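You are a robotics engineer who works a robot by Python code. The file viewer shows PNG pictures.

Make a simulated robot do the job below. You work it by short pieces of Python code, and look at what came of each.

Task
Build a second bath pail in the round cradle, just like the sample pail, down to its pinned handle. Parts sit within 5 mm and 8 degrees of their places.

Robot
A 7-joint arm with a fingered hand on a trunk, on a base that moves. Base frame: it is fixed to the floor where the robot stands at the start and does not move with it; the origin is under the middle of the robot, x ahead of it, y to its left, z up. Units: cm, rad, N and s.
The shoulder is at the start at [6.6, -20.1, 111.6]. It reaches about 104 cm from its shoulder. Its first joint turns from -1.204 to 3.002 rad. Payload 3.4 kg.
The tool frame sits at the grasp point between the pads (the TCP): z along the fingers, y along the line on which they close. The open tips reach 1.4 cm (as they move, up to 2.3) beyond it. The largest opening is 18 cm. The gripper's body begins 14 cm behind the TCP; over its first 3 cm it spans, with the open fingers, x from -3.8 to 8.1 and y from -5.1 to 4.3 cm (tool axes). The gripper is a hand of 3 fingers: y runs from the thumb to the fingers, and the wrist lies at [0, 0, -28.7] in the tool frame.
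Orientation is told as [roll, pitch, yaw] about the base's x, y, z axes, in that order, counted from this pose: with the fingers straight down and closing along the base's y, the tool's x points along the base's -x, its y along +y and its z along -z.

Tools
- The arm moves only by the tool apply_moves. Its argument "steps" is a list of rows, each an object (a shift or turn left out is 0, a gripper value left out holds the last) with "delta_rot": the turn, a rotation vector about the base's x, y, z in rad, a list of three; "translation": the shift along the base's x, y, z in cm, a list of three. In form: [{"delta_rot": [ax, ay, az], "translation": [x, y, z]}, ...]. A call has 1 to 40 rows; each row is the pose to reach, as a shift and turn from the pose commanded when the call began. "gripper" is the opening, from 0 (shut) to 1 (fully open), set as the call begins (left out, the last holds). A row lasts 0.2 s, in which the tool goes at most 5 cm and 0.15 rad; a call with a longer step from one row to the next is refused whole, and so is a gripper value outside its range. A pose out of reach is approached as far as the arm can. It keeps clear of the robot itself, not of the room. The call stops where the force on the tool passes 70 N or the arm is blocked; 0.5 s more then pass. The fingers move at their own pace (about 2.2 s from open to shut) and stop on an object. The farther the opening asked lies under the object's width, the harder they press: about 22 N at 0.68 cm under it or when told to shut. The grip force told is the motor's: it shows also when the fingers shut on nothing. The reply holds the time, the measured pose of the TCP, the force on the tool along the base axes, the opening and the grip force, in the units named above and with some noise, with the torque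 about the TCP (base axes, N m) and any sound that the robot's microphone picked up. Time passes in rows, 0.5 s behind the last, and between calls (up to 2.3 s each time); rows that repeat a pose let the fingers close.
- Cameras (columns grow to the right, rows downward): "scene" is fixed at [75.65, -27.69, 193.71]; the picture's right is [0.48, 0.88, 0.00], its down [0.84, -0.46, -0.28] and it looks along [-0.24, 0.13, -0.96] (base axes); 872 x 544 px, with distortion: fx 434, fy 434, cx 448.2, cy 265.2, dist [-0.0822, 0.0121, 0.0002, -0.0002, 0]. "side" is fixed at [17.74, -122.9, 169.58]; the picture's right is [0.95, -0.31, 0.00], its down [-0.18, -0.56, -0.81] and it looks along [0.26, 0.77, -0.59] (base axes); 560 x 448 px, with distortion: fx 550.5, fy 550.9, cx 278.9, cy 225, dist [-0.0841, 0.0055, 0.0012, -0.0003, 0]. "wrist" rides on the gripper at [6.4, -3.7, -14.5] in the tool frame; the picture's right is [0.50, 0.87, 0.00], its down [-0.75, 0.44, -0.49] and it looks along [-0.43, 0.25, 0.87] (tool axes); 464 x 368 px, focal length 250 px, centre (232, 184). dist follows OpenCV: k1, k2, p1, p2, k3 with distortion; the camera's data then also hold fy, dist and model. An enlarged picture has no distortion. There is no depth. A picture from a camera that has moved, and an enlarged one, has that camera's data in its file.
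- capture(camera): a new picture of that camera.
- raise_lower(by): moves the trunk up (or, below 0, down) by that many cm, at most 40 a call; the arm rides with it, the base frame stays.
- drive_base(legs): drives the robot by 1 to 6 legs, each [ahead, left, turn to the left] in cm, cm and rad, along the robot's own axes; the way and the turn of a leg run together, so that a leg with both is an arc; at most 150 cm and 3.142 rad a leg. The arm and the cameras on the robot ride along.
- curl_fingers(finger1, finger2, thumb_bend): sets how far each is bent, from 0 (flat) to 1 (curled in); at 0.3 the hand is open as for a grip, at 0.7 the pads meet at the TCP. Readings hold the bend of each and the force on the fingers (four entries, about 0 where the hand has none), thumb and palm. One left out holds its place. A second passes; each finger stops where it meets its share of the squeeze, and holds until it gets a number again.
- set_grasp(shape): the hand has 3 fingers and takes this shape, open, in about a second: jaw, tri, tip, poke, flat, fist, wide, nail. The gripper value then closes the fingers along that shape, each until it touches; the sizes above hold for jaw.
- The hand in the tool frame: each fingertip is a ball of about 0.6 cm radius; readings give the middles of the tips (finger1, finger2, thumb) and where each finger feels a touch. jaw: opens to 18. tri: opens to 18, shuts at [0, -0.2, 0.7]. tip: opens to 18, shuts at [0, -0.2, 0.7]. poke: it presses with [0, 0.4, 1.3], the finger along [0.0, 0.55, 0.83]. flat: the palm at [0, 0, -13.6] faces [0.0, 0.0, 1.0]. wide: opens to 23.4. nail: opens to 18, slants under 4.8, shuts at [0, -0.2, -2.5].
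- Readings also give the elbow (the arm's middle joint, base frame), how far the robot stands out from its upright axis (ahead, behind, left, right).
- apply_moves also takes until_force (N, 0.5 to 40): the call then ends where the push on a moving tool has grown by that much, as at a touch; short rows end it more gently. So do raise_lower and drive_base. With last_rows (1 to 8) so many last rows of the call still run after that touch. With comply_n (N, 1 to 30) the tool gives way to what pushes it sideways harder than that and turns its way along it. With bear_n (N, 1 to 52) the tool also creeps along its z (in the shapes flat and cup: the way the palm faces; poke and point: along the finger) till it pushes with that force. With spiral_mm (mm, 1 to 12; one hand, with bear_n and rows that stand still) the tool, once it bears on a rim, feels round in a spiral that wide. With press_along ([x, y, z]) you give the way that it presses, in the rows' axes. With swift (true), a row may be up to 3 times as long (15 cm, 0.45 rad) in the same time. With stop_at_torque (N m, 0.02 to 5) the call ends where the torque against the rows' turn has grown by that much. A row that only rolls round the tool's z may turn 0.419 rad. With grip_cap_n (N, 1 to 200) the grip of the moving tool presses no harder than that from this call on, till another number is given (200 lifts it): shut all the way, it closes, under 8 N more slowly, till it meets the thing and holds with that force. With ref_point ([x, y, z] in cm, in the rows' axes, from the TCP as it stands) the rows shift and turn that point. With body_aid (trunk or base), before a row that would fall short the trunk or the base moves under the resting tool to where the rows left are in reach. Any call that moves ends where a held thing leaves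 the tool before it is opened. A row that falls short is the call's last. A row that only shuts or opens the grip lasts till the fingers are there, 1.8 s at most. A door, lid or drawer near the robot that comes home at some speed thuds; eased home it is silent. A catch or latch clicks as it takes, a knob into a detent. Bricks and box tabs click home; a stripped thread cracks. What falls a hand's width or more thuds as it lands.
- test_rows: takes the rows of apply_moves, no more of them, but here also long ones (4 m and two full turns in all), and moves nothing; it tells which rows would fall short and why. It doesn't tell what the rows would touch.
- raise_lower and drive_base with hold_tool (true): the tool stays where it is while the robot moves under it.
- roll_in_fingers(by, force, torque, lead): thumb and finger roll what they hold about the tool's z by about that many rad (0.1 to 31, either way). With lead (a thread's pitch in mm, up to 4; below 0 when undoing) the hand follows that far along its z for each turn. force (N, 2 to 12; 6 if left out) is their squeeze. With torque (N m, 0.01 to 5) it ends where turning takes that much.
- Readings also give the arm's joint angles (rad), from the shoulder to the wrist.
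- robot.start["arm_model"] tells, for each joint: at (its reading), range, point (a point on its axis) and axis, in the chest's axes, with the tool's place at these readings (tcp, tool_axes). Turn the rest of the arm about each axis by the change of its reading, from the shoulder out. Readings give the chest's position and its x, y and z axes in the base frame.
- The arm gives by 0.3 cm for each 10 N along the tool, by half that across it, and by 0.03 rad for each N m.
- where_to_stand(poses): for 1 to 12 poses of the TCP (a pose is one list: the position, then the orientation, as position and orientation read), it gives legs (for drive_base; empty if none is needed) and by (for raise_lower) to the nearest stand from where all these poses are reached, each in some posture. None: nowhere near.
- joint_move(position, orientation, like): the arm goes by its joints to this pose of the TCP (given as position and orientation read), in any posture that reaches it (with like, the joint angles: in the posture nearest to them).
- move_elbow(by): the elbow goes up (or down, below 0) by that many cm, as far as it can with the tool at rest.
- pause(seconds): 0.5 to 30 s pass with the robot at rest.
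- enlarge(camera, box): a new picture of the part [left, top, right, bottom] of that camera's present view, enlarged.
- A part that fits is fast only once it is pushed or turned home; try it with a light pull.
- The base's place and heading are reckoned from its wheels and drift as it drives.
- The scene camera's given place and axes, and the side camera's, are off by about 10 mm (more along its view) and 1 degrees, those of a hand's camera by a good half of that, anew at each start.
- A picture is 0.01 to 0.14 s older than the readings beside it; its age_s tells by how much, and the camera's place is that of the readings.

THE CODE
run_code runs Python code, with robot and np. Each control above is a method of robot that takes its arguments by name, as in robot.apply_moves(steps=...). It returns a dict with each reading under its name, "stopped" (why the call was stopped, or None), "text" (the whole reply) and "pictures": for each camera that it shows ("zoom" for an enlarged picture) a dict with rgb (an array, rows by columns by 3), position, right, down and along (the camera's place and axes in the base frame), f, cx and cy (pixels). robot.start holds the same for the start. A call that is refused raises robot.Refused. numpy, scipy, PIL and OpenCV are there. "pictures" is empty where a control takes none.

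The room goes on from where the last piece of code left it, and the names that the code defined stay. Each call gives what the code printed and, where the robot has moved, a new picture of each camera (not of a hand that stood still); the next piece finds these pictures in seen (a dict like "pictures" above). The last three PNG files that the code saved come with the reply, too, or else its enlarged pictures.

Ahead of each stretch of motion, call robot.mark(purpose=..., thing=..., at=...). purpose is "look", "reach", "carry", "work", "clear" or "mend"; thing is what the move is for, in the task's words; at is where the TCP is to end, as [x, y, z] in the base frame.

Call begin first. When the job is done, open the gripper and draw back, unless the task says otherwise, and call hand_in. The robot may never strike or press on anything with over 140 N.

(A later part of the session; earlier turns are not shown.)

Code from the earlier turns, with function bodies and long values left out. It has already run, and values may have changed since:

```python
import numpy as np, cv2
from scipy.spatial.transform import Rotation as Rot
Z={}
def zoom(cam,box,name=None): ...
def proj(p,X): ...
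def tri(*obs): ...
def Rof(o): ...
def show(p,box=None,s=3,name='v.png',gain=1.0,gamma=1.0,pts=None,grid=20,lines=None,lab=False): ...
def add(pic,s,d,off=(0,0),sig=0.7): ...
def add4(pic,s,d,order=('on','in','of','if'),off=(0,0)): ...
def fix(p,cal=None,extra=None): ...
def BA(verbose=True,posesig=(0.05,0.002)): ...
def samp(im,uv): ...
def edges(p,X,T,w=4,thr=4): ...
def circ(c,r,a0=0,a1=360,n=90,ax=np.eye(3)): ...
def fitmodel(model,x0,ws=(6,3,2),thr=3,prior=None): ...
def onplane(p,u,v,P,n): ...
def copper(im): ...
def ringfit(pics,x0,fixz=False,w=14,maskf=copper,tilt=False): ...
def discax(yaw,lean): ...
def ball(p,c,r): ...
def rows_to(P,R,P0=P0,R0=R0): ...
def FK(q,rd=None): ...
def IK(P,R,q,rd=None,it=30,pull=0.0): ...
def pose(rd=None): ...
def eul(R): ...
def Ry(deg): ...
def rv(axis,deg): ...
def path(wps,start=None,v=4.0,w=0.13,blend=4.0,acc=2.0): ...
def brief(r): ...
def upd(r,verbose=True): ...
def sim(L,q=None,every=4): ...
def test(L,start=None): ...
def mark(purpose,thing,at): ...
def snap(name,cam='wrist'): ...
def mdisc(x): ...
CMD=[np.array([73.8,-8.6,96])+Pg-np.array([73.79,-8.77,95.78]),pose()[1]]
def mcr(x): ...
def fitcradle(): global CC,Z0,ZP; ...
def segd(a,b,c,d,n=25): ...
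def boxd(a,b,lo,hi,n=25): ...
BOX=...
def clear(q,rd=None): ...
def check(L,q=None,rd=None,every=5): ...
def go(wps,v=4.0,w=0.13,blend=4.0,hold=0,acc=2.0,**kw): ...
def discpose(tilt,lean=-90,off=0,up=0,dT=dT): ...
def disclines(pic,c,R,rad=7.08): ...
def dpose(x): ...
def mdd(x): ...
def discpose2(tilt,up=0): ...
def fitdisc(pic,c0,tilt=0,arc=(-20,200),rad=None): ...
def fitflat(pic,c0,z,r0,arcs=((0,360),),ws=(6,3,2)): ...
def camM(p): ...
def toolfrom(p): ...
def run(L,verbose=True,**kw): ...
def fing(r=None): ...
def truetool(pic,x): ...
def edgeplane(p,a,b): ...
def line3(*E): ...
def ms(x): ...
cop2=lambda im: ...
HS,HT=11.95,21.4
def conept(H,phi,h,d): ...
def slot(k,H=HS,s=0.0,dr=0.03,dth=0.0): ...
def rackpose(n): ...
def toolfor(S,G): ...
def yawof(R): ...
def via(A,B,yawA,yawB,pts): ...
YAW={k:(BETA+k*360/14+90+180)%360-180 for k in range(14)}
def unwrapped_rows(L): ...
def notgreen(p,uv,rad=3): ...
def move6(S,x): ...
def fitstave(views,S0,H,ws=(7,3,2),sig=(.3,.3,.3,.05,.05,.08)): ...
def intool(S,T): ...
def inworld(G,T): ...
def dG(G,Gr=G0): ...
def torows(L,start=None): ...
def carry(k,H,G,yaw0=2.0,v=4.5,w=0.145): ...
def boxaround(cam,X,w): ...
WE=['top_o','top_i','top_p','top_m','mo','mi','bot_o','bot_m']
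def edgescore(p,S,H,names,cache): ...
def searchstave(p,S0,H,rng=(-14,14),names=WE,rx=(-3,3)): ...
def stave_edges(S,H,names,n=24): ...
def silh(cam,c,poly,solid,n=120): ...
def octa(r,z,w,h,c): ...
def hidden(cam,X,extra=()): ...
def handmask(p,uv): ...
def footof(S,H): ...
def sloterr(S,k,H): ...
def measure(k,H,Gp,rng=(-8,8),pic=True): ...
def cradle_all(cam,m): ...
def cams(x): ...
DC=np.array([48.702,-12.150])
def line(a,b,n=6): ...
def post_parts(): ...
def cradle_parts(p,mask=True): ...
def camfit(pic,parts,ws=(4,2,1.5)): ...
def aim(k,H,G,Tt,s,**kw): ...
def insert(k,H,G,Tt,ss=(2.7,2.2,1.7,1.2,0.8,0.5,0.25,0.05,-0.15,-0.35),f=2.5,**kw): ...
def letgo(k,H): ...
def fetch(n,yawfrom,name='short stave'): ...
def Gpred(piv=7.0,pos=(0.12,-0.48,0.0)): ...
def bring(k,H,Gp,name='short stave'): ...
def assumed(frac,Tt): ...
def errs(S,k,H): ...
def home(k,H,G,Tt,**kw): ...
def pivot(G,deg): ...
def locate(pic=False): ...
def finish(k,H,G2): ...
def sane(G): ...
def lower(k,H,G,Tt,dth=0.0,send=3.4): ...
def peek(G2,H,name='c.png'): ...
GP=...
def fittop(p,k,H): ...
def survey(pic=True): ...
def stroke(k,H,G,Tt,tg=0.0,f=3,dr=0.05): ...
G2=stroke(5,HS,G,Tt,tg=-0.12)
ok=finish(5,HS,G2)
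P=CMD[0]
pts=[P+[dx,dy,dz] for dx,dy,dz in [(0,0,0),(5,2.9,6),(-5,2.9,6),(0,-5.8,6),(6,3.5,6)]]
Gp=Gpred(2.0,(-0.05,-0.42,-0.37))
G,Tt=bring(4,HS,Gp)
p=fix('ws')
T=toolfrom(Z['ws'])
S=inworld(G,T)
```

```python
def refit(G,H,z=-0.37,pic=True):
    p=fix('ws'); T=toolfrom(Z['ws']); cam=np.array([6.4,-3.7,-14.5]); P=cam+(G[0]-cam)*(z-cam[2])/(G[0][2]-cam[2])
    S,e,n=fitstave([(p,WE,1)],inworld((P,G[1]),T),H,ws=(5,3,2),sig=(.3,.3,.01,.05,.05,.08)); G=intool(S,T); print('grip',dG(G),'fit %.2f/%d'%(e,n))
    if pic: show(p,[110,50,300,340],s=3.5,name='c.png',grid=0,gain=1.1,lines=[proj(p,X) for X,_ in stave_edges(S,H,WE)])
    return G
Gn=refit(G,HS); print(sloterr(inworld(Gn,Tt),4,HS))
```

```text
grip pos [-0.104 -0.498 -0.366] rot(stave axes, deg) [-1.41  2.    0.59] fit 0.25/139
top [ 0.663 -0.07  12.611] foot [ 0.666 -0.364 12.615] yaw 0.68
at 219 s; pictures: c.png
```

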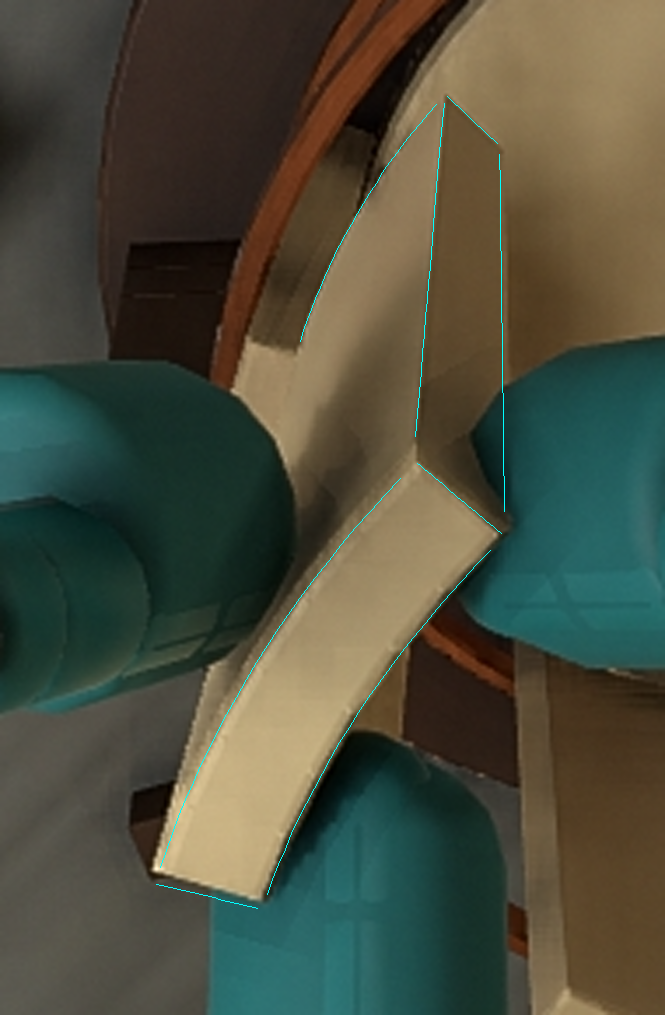

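```python
G=(0.3*G[0]+0.7*Gn[0],Gn[1])
G2=stroke(4,HS,G,Tt,tg=-0.12)
ok=finish(4,HS,G2); print(ok)
if ok:
    letgo(4,HS); print(fetch('A4',YAW[4])); survey()
```

```text
stroke: s=-0.12 F [-0.2, 0.3, -1.0] stop True None
   tips [[1.19, 0.61, 0.68], [-1.17, 0.54, 0.72], [-0.09, -1.32, 0.81]] ff [2.2, 2.3, 0.0, 0.1, 4.7, 0.1] touch [[1.25, 0.06, 0.71], [-1.31, 0.08, 0.7], [-0.02, -0.9, 0.77]] bend [0.67, 0.67, 0.68] meanF None
   true-cmd [ 0.017 -0.024  0.054] [ 0.09 -0.01  0.01] cam 0.23/154
   home: top [ 0.048 -0.039 -0.136] foot [ 0.014 -0.023 -0.133] yaw -0.86
True
   tips [[1.26, 0.84, 0.72], [-1.26, 1.0, 0.79], [0.03, -0.9, 0.65]] ff [3.3, 3.3, 0.0, 0.1, 6.5, 0.0] touch [[1.36, 0.6, 0.71], [-1.46, 0.53, 0.8], [-0.02, -0.52, 0.69]] bend [0.66, 0.65, 0.69] meanF [-0.19, -0.04, 0.06]
True
 k4 r+0.19 t-0.07 | k5 r+0.14 t-0.11 | k6 r+0.12 t+0.03 | k8 r-0.02 t-0.14 | k9 r-0.08 t-0.14 | k10 r-0.07 t-0.26 | k11 r-0.09 t-0.26 | k12 r-0.01 t-0.06 | k13 r-0.03 t-0.02 |
  bottom moved [-0.004 -0.01 ] 52
at 233 s; pictures: scene, wrist, side, b.png
```

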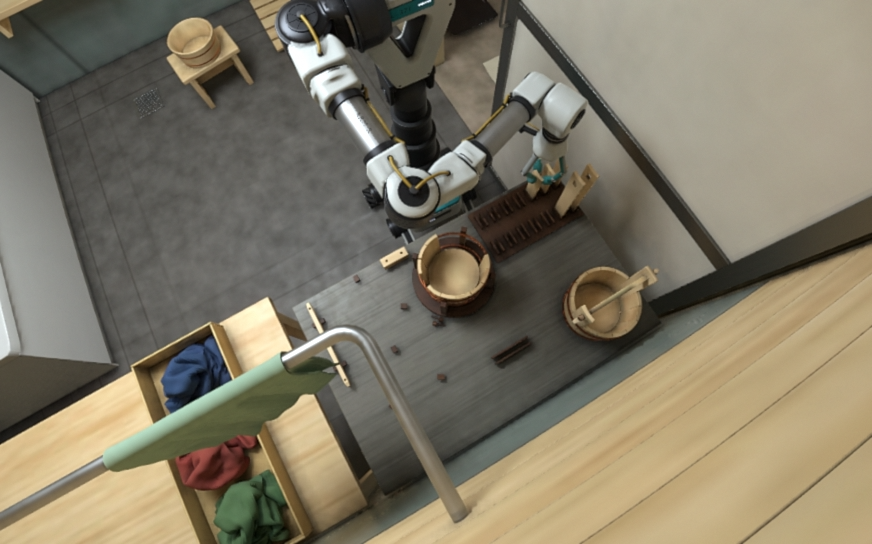

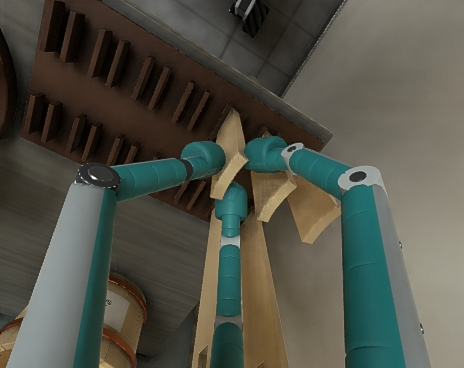

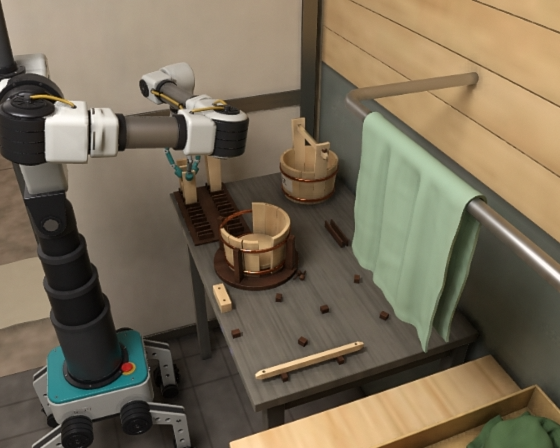

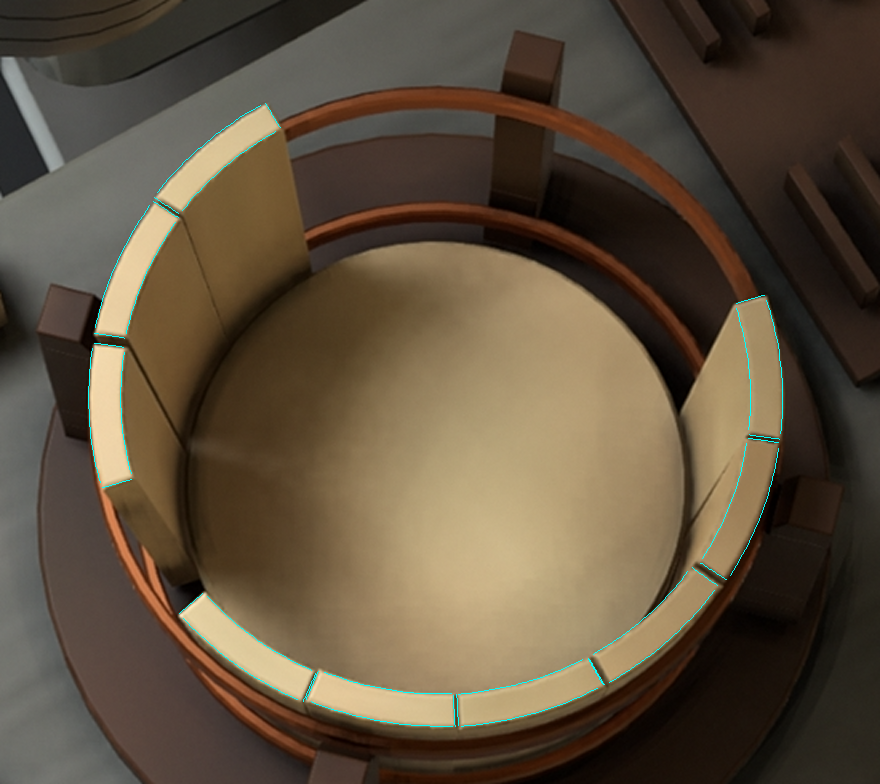

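```python
Gp=Gpred(0.0,(0.0,-0.3,-0.37))
G,Tt=bring(3,HS,Gp)
```

```text
tips [[1.26, 0.84, 0.72], [-1.25, 0.88, 0.69], [0.07, -0.97, 0.71]] ff [4.0, 4.2, 0.0, 0.0, 8.2, 0.0] touch [[1.38, 0.4, 0.74], [-1.42, 0.4, 0.74], [-0.01, -0.58, 0.67]] bend [0.66, 0.66, 0.68] meanF None
grip pos [-0.383 -0.062  0.051] rot(stave axes, deg) [-2.72 -1.66  0.77] fit 0.25/147 cam 0.28/151 [-0.017  0.025  0.08 ] [-0.02 -0.02 -0.04]
   true-cmd [-0.105 -0.129  0.161] [-0.01  0.01  0.04]
    top [ 0.602  0.529 12.562] foot [ 0.955 -0.036 12.549] yaw 0.81
at 237 s; pictures: scene, wrist, side, a.png
```

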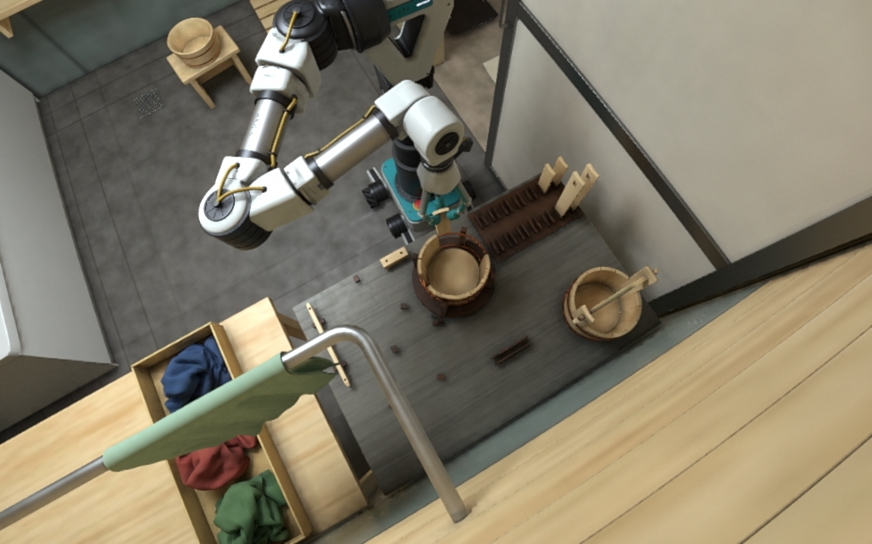

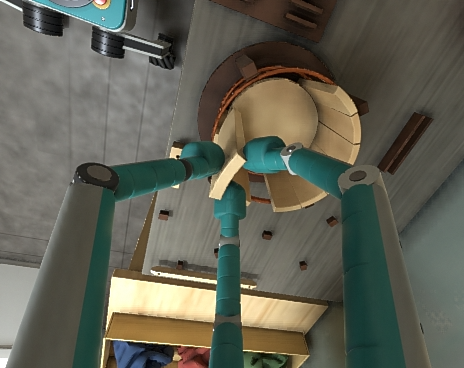

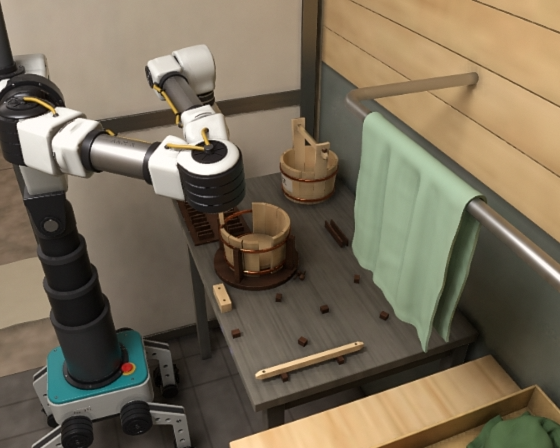

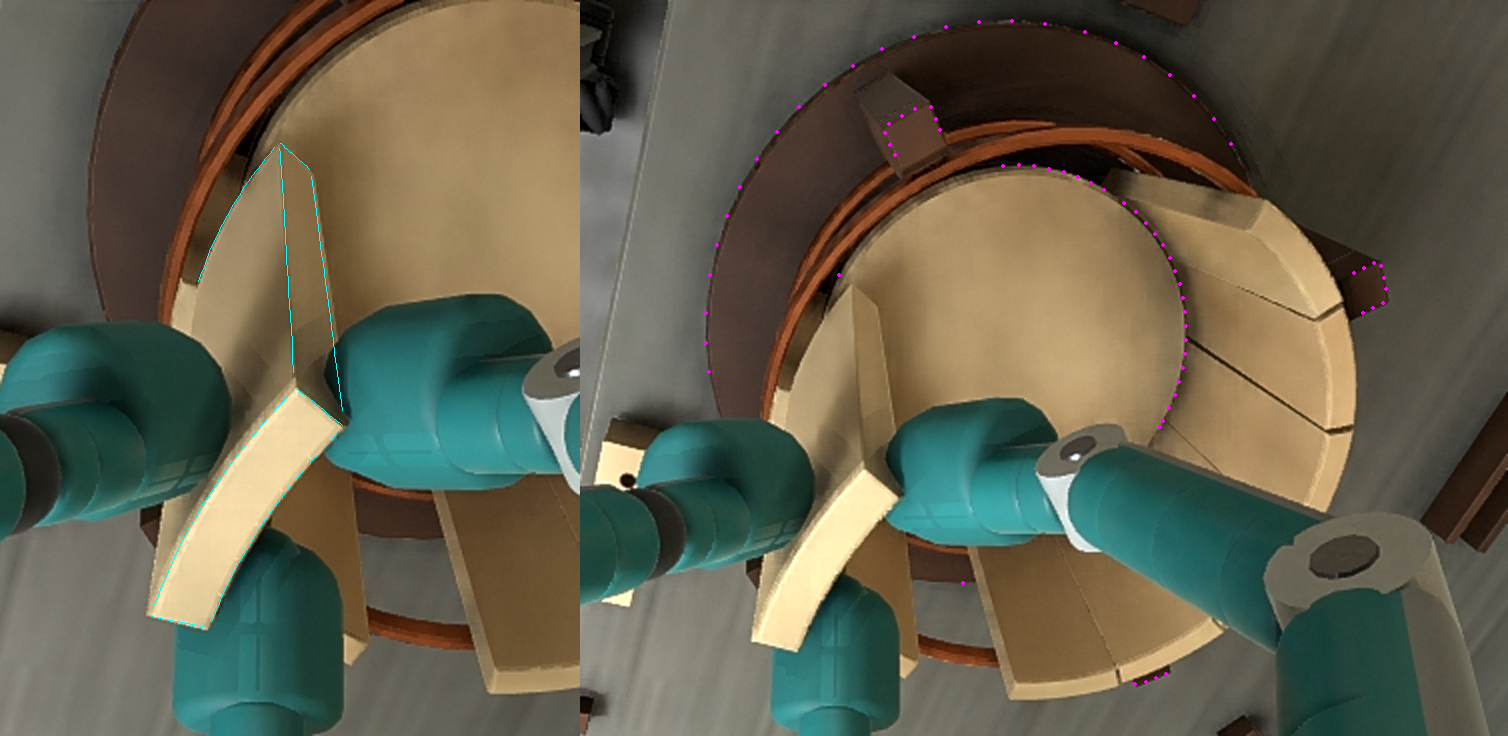

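```python
Gn=refit(G,HS); print(sloterr(inworld(Gn,Tt),3,HS))
d=Rot.from_matrix(Gn[1]@G[1].T).magnitude(); print(np.degrees(d))
if np.degrees(d)<1.2:
    G=(0.2*G[0]+0.8*Gn[0],Gn[1])
    G2=stroke(3,HS,G,Tt,tg=-0.1)
    ok=finish(3,HS,G2); print(ok)
    if ok:
        letgo(3,HS)
        Pg,Rg=toolfor(rackpose('A5'),GP); print(Pg)
        print(fetch('A5',YAW[3])); survey()
```

```text
grip pos [-0.243 -0.151 -0.364] rot(stave axes, deg) [-2.39 -1.42  1.04] fit 0.29/138
top [ 0.727  0.39  12.968] foot [ 1.03  -0.105 12.956] yaw 1.09
0.49265647752138236
stroke: s=0.17 F [0.0, 0.5, 0.7] stop True None
   tips [[1.29, 0.87, 0.63], [-1.25, 0.88, 0.69], [0.07, -0.97, 0.71]] ff [4.2, 4.4, 0.1, 0.0, 8.6, 0.0] touch [[1.32, 0.39, 0.55], [-1.28, 0.36, 0.7], [0.01, -0.64, 0.69]] bend [0.66, 0.66, 0.68] meanF None
   true-cmd [ 0.042 -0.019 -0.057] [ 0.03 -0.08  0.11] cam 0.22/157
   home: top [ 0.004 -0.034  0.04 ] foot [-0.044 -0.026  0.044] yaw -0.62
True
[37.449 23.655 88.401]
   tips [[1.28, 0.79, 0.7], [-1.4, 0.74, 0.69], [0.0, -1.27, 0.77]] ff [1.9, 2.2, 0.1, 0.1, 4.4, 0.0] touch [[1.47, 0.21, 0.74], [-1.34, 0.17, 0.68], [0.01, -0.79, 0.87]] bend [0.66, 0.66, 0.68] meanF [-0.1, -0.17, -0.11]
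True
 k3 r+0.13 t-0.12 | k4 r+0.19 t-0.09 | k5 r+0.14 t-0.10 | k6 r+0.12 t+0.03 | k8 r-0.02 t-0.14 | k9 r-0.07 t-0.14 | k10 r-0.07 t-0.26 | k11 r-0.09 t-0.27 | k12 r+0.00 t-0.06 | k13 r+0.06 t-0.00 |
  bottom moved [0.092 0.049] 72
at 251 s; pictures: scene, wrist, side, c.png, b.png
```

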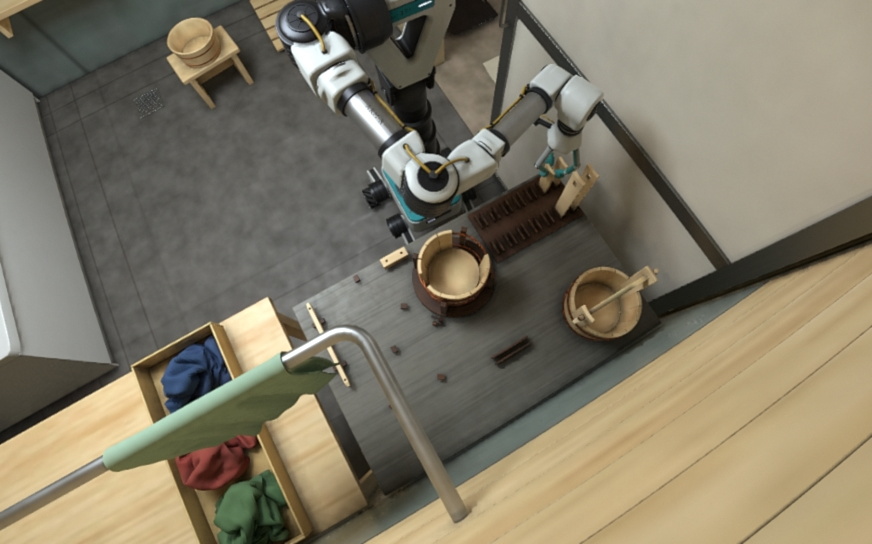

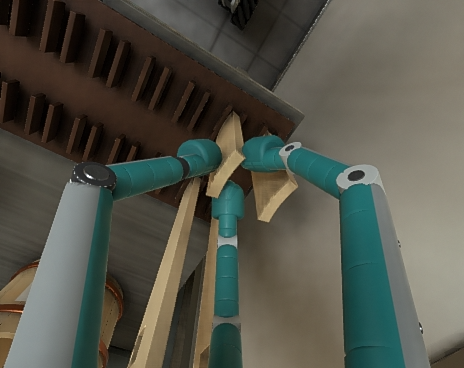

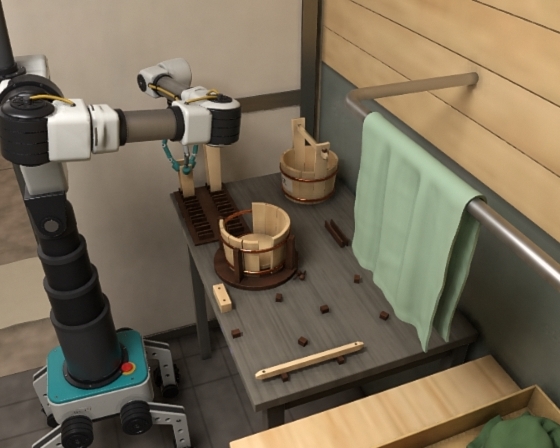

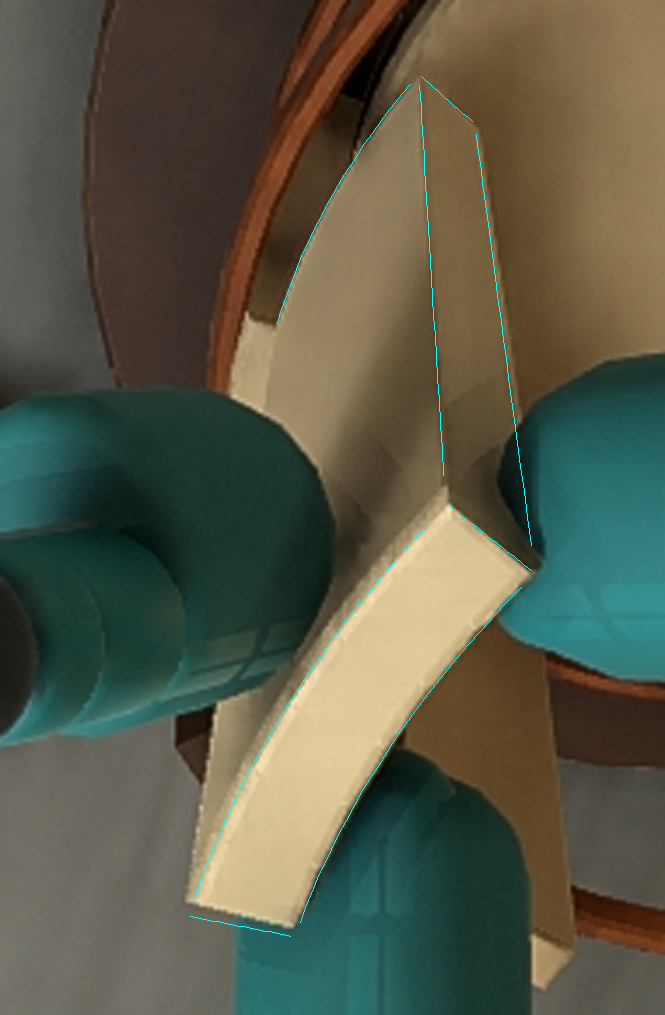

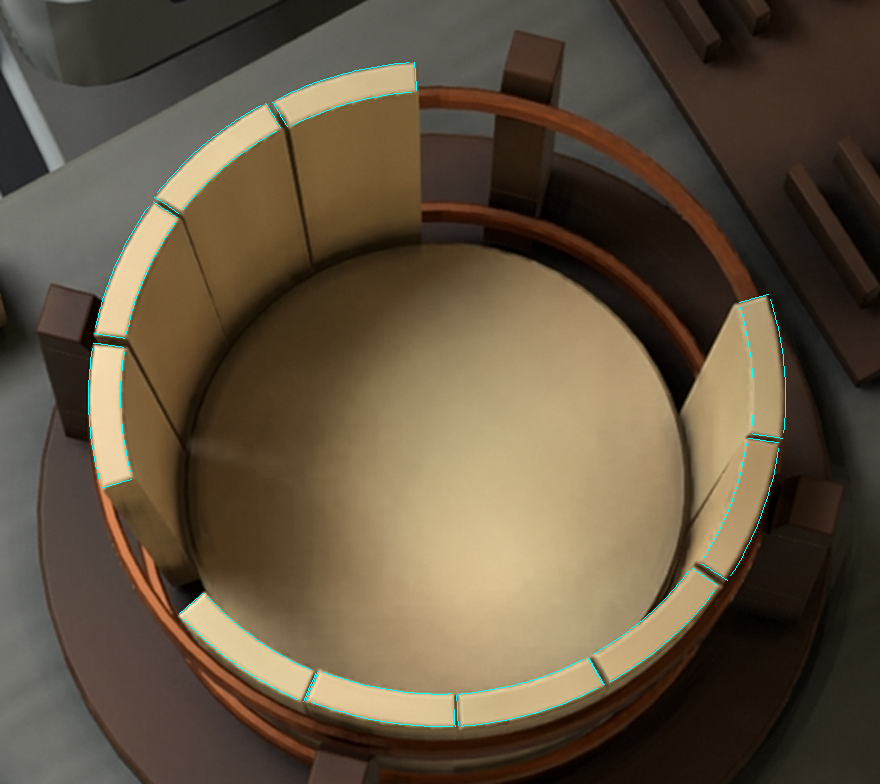

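```python
print(DC)
DC=np.array(DC,float); DC[:2]+=[0.095,0.055]
Gp=Gpred(2.0,(-0.1,-0.42,-0.37))
G,Tt=bring(2,HS,Gp)
if abs(G[0][2]+0.37)>0.15:
    Gn=refit(G,HS); print(sloterr(inworld(Gn,Tt),2,HS))
```

```text
[ 48.702 -12.15 ]
   tips [[1.35, 0.73, 0.7], [-1.33, 0.64, 0.65], [0.0, -1.32, 0.8]] ff [2.1, 2.4, 0.0, 0.1, 4.4, 0.1] touch [[1.42, 0.22, 0.68], [-1.4, 0.11, 0.67], [0.0, -0.89, 0.82]] bend [0.66, 0.67, 0.68] meanF None
grip pos [-0.325 -0.411  0.116] rot(stave axes, deg) [-0.63  2.34 -1.17] fit 0.25/149 cam 0.40/128 [0.015 0.023 0.037] [-0.17 -0.02 -0.03]
   true-cmd [-0.017  0.122  0.058] [ 0.15 -0.    0.09]
    top [ 0.85   0.138 12.373] foot [ 0.796 -0.015 12.379] yaw -1.10
grip pos [-0.165 -0.512 -0.37 ] rot(stave axes, deg) [-0.28  2.58 -0.94] fit 0.27/136
top [ 0.975 -0.021 12.853] foot [ 0.872 -0.103 12.863] yaw -0.86
at 255 s; pictures: scene, wrist, side, a.png, c.png
```

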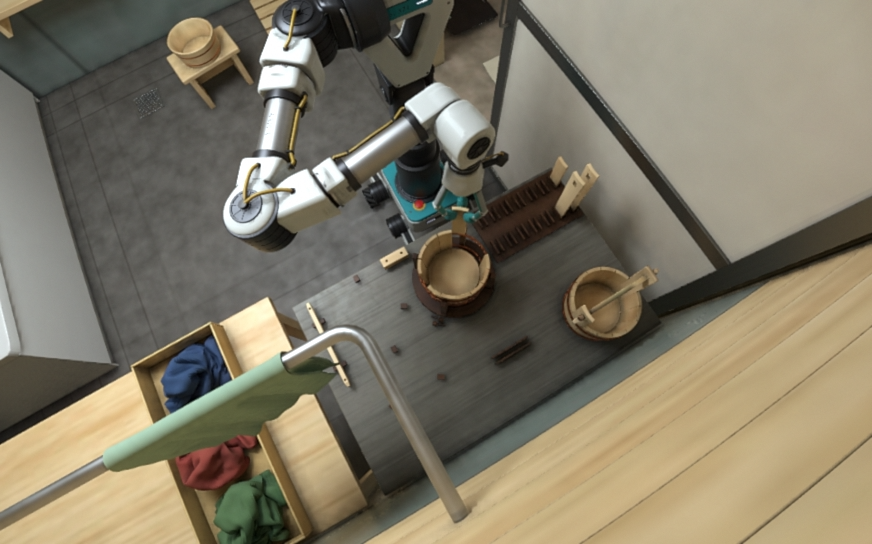

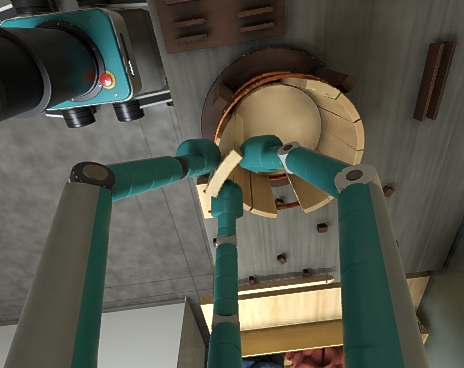

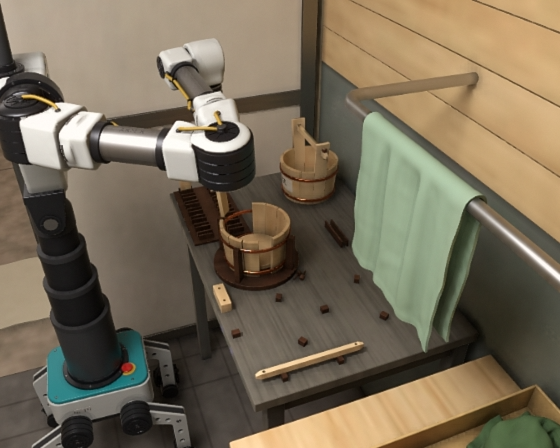

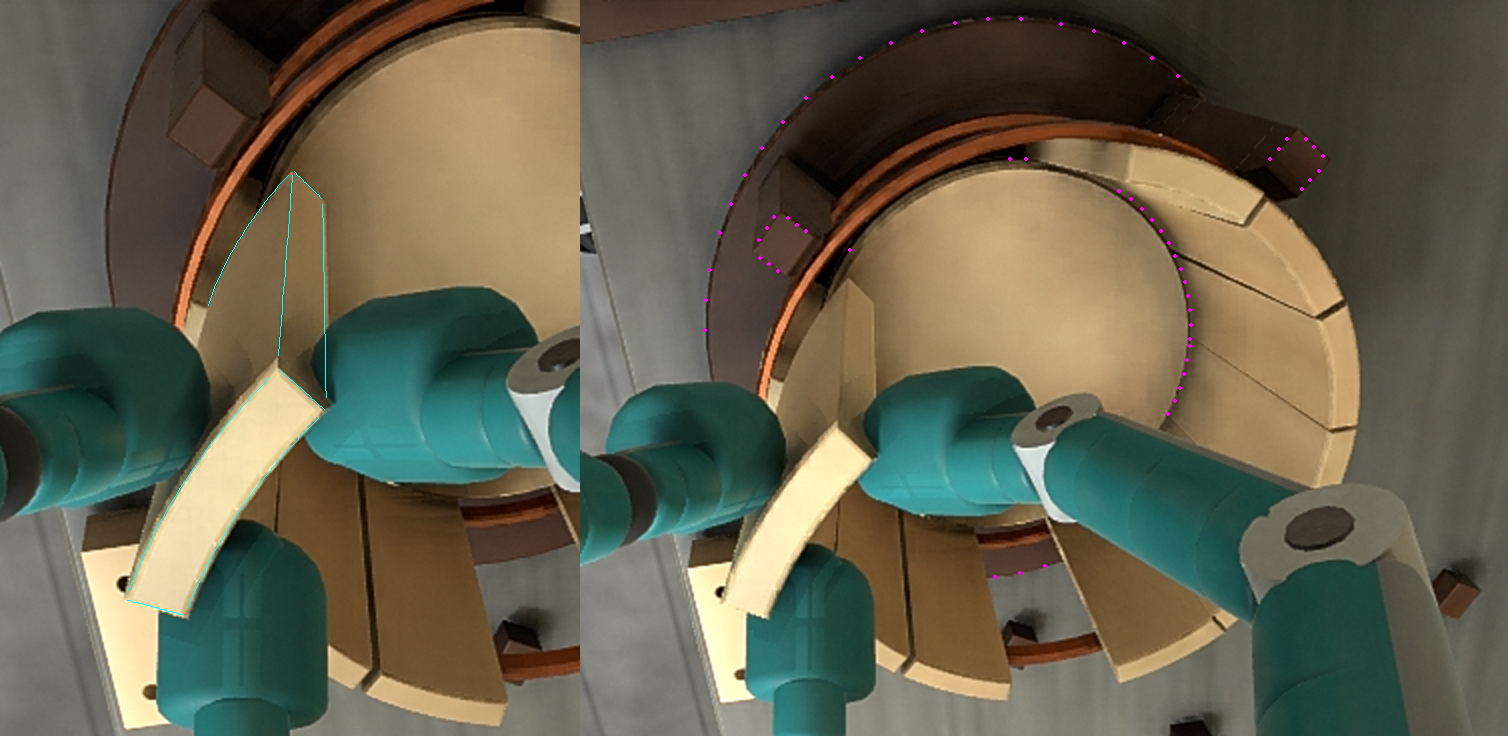

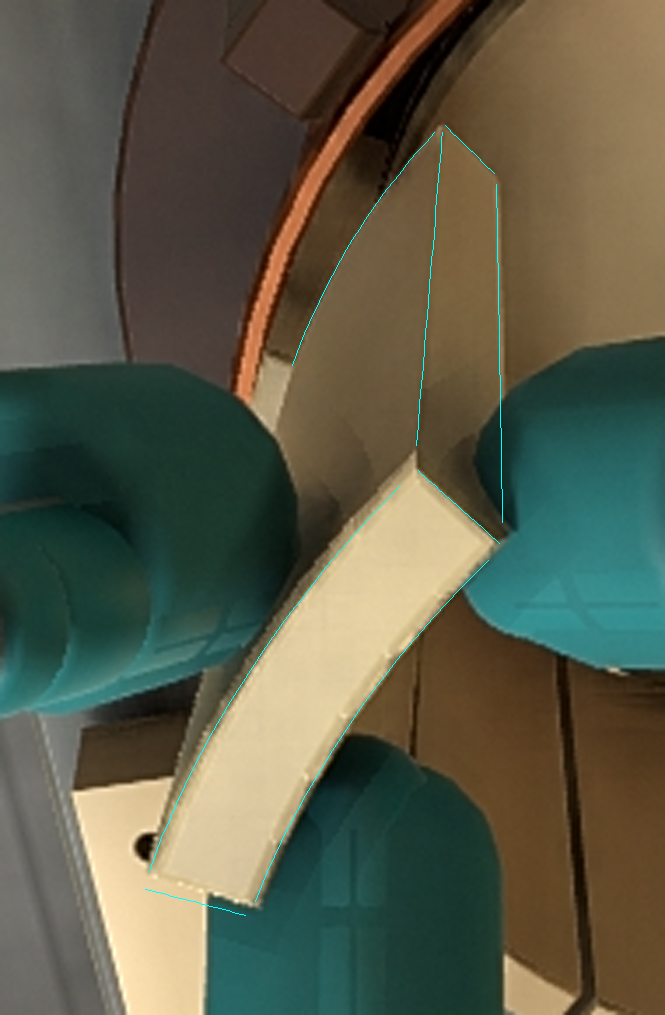

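```python
DC0=np.array([48.702,-12.15]); DC1=DC.copy()
for f in (0,0.5,1):
    DC=DC0+f*(DC1-DC0); parts=cradle_parts(fix('wk')); x,e2=camfit('wk',parts,ws=(3.5,2,1.5)); T_=truetool('wk',x); print(f,e2,x[:3],np.degrees(x[3:]),T_[0]-CMD[0])
DC=DC0+0.5*(DC1-DC0); parts=cradle_parts(fix('wk')); x,e2=camfit('wk',parts,ws=(3.5,2,1.5)); Tt=truetool('wk',x)
G=(Gn[0]+[0.03,0,0],Gn[1])
G2=stroke(2,HS,G,Tt,tg=-0.1)
ok=finish(2,HS,G2); print(ok)
if ok:
    letgo(2,HS)
    Pg,Rg=toolfor(rackpose('A6'),GP); print(Pg)
    q=check([(CMD[0]+(Pg-CMD[0])*f+[0,0,4*(f<1)],Ry(YAW[2]*(1-f)+2*f)) for f in np.linspace(0,1,11)],every=10); print(FK(q)[2].round(1))
```

```text
0 0.3456050979169605 [0.028 0.048 0.022] [-0.147 -0.029 -0.012] [-0.007  0.112  0.081]
0.5 0.34978256612462993 [ 0.042  0.081 -0.005] [-0.13  -0.037 -0.003] [0.001 0.101 0.119]
1 0.4034296177092553 [0.015 0.023 0.037] [-0.17  -0.024 -0.027] [-0.017  0.122  0.058]
stroke: s=0.23 F [0.2, 0.0, 0.6] stop True None
   tips [[1.18, 0.66, 0.66], [-1.33, 0.64, 0.65], [0.0, -1.32, 0.8]] ff [2.1, 2.5, 0.0, 0.1, 5.1, 0.0] touch [[1.3, 0.16, 0.68], [-1.35, 0.13, 0.65], [-0.01, -0.93, 0.71]] bend [0.67, 0.67, 0.68] meanF None
   true-cmd [ 0.032 -0.028 -0.06 ] [-0.11  0.07 -0.03] cam 0.21/123
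   home: top [-0.014 -0.053  0.098] foot [-0.048 -0.023  0.101] yaw -0.76
True
[37.309 27.856 88.396]
0 [42.4 -7.2 96. ] [ 1.44  0.7  -1.46  2.32  1.49 -1.66  2.25] elb [ 34. -43. 122.] wr [ 42.  -7. 125.] 0.000
10 [37.3 27.9 88.4] [ 1.42 -0.22 -1.68  1.65  1.4  -1.52  0.28] elb [ 39.  -9. 120.] wr [ 37.  28. 117.] 0.000
{'fore-wallL': 1.6, 'hand-wallL': 2.1, 'hand-tall': 2.9}
[[  2.7 -13.  126.4]
 [  2.7 -20.5 126.4]
 [ 13.8 -18.  124.4]
 [ 38.9  -8.9 119.6]
 [ 38.4   2.9 118.4]
 [ 37.3  27.9 117.1]
 [ 37.3  27.8 111.6]]
at 263 s; pictures: scene, wrist, side, 339_zoom.png
```

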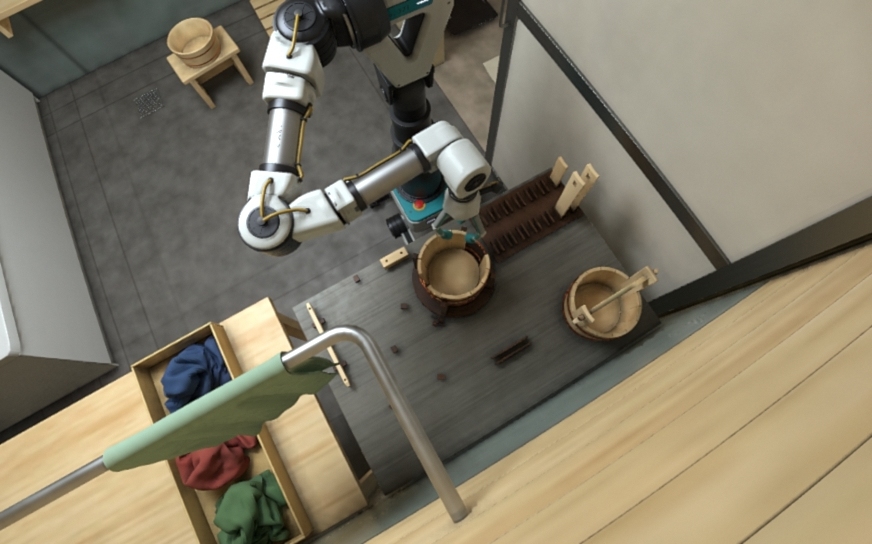

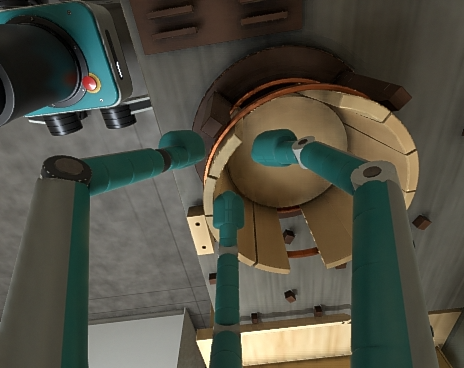

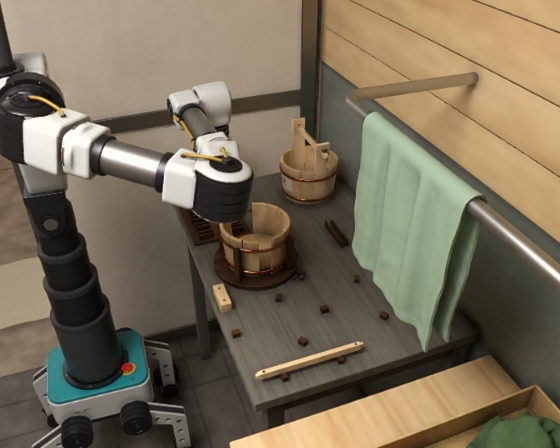

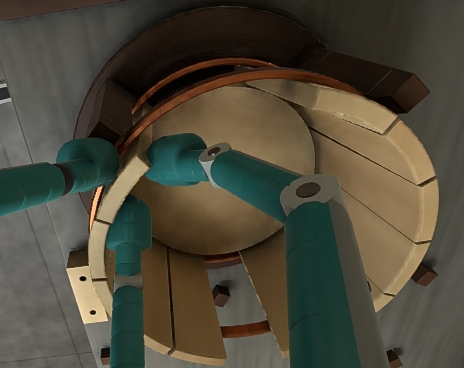

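```python
survey(False)
zoom('scene',[500,60,760,340],'w1'); zoom('side',[150,60,330,220],'w2')
def LL(y,z,p): return proj(p,np.array([[x,y,z] for x in np.linspace(10,90,30)]))
for n,f in (('w1','a.png'),('w2','b.png')):
    p=fix(n); show(p,s=1.3 if n=='w1' else 2,name=f,grid=50,gain=1.3,lines=[LL(35,z,p) for z in (76,90,100,110,120)])
```

```text
k2 r+0.03 t-0.05 | k3 r+0.16 t-0.08 | k4 r+0.16 t+0.04 | k5 r+0.16 t-0.10 | k6 r+0.12 t+0.02 | k8 r-0.02 t-0.13 | k9 r-0.08 t-0.13 | k10 r-0.07 t-0.26 | k11 r-0.08 t-0.12 | k12 r-0.08 t-0.08 | k13 r-0.02 t-0.02 |
  bottom moved [ 0.052 -0.   ] 70
at 263 s; pictures: a.png, b.png
```

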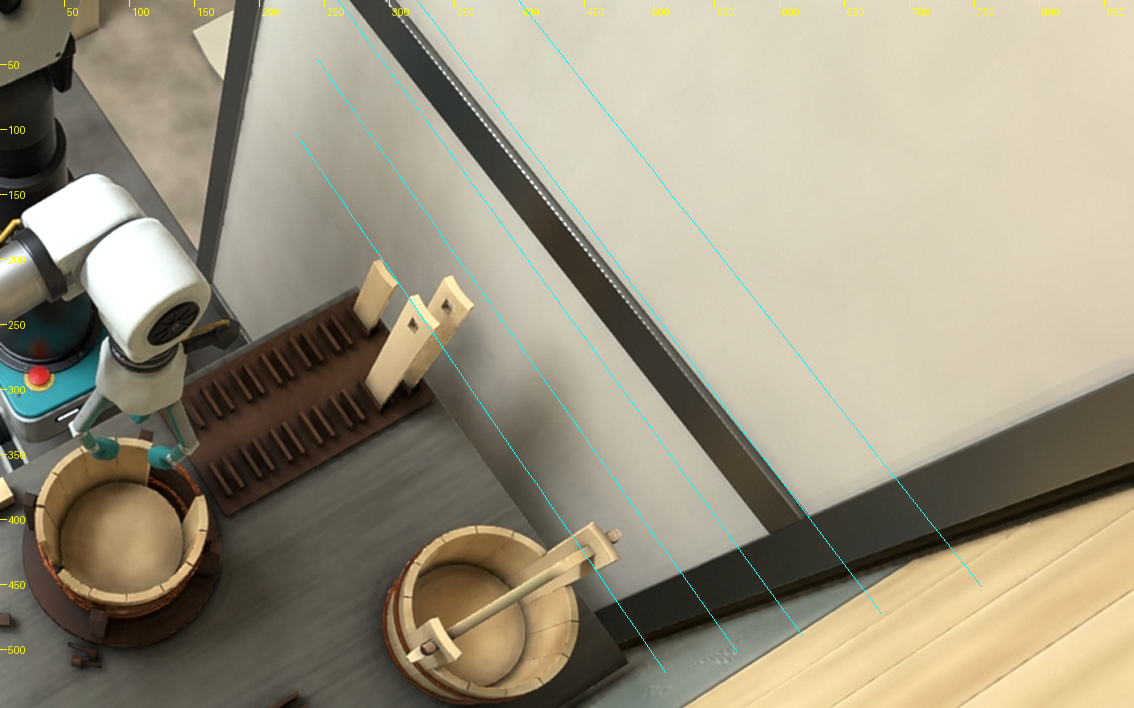

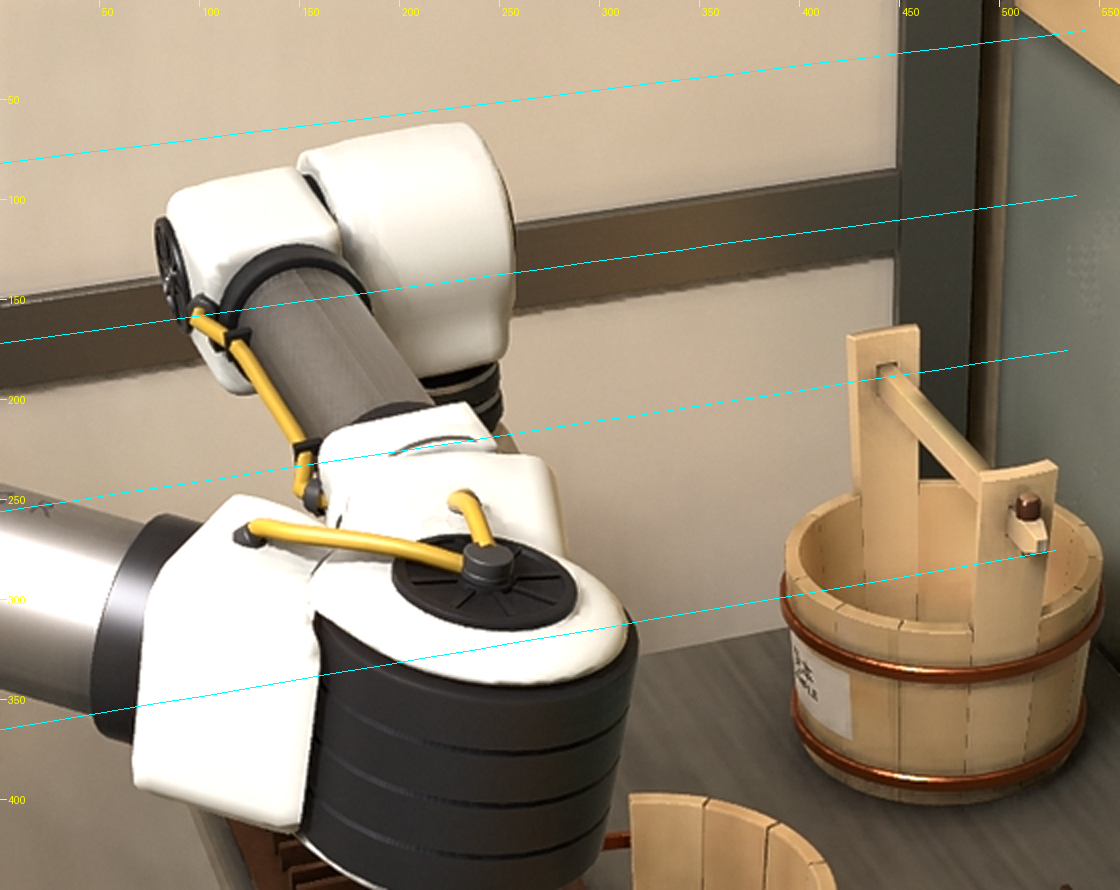

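```python
BOX['wallL']=([-100,39,0],[100,45,300])
ok=fetch('A6',YAW[2]); print(ok)
if ok:
    survey(False)
    Gp=Gpred(1.0,(-0.1,-0.35,-0.37))
    G,Tt=bring(1,HS,Gp)
    if abs(G[0][2]+0.37)>0.15:
        Gn=refit(G,HS); print(sloterr(inworld(Gn,Tt),1,HS))
```

```text
tips [[1.44, 0.9, 0.7], [-1.33, 0.93, 0.69], [0.0, -0.95, 0.65]] ff [3.7, 3.6, 0.0, 0.1, 7.3, 0.1] touch [[1.36, 0.52, 0.7], [-1.38, 0.43, 0.69], [0.04, -0.59, 0.7]] bend [0.66, 0.66, 0.68] meanF [-0.21, -0.32, -0.12]
True
 k2 r+0.03 t-0.07 | k3 r+0.14 t+0.02 | k4 r+0.18 t-0.05 | k5 r+0.15 t-0.09 | k6 r+0.12 t+0.03 | k8 r-0.02 t-0.15 | k9 r-0.08 t-0.14 | k10 r-0.07 t-0.26 | k11 r-0.09 t-0.26 | k12 r+0.00 t-0.07 | k13 r-0.04 t-0.02 |
  bottom moved [0.055 0.007] 73
   tips [[1.29, 0.8, 0.83], [-1.31, 0.78, 0.83], [0.0, -0.95, 0.65]] ff [4.1, 4.0, 0.0, 0.1, 8.2, 0.1] touch [[1.46, 0.38, 0.8], [-1.45, 0.37, 0.77], [-0.01, -0.8, 0.65]] bend [0.66, 0.66, 0.68] meanF None
grip pos [-0.21  -0.075 -0.188] rot(stave axes, deg) [-0.44 -3.47 -0.35] fit 0.25/142 cam 0.39/118 [0.129 0.025 0.024] [-0.1  -0.07  0.08]
   true-cmd [ 0.083 -0.09  -0.053] [-0.03 -0.01  0.18]
    top [ 0.392  0.078 12.584] foot [ 1.32  -0.016 12.54 ] yaw -0.18
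grip pos [-0.207 -0.076 -0.196] rot(stave axes, deg) [-0.43 -3.46 -0.32] fit 0.25/142
top [ 0.394  0.076 12.592] foot [ 1.32  -0.017 12.547] yaw -0.15
at 276 s; pictures: scene, wrist, side, a.png, c.png
```

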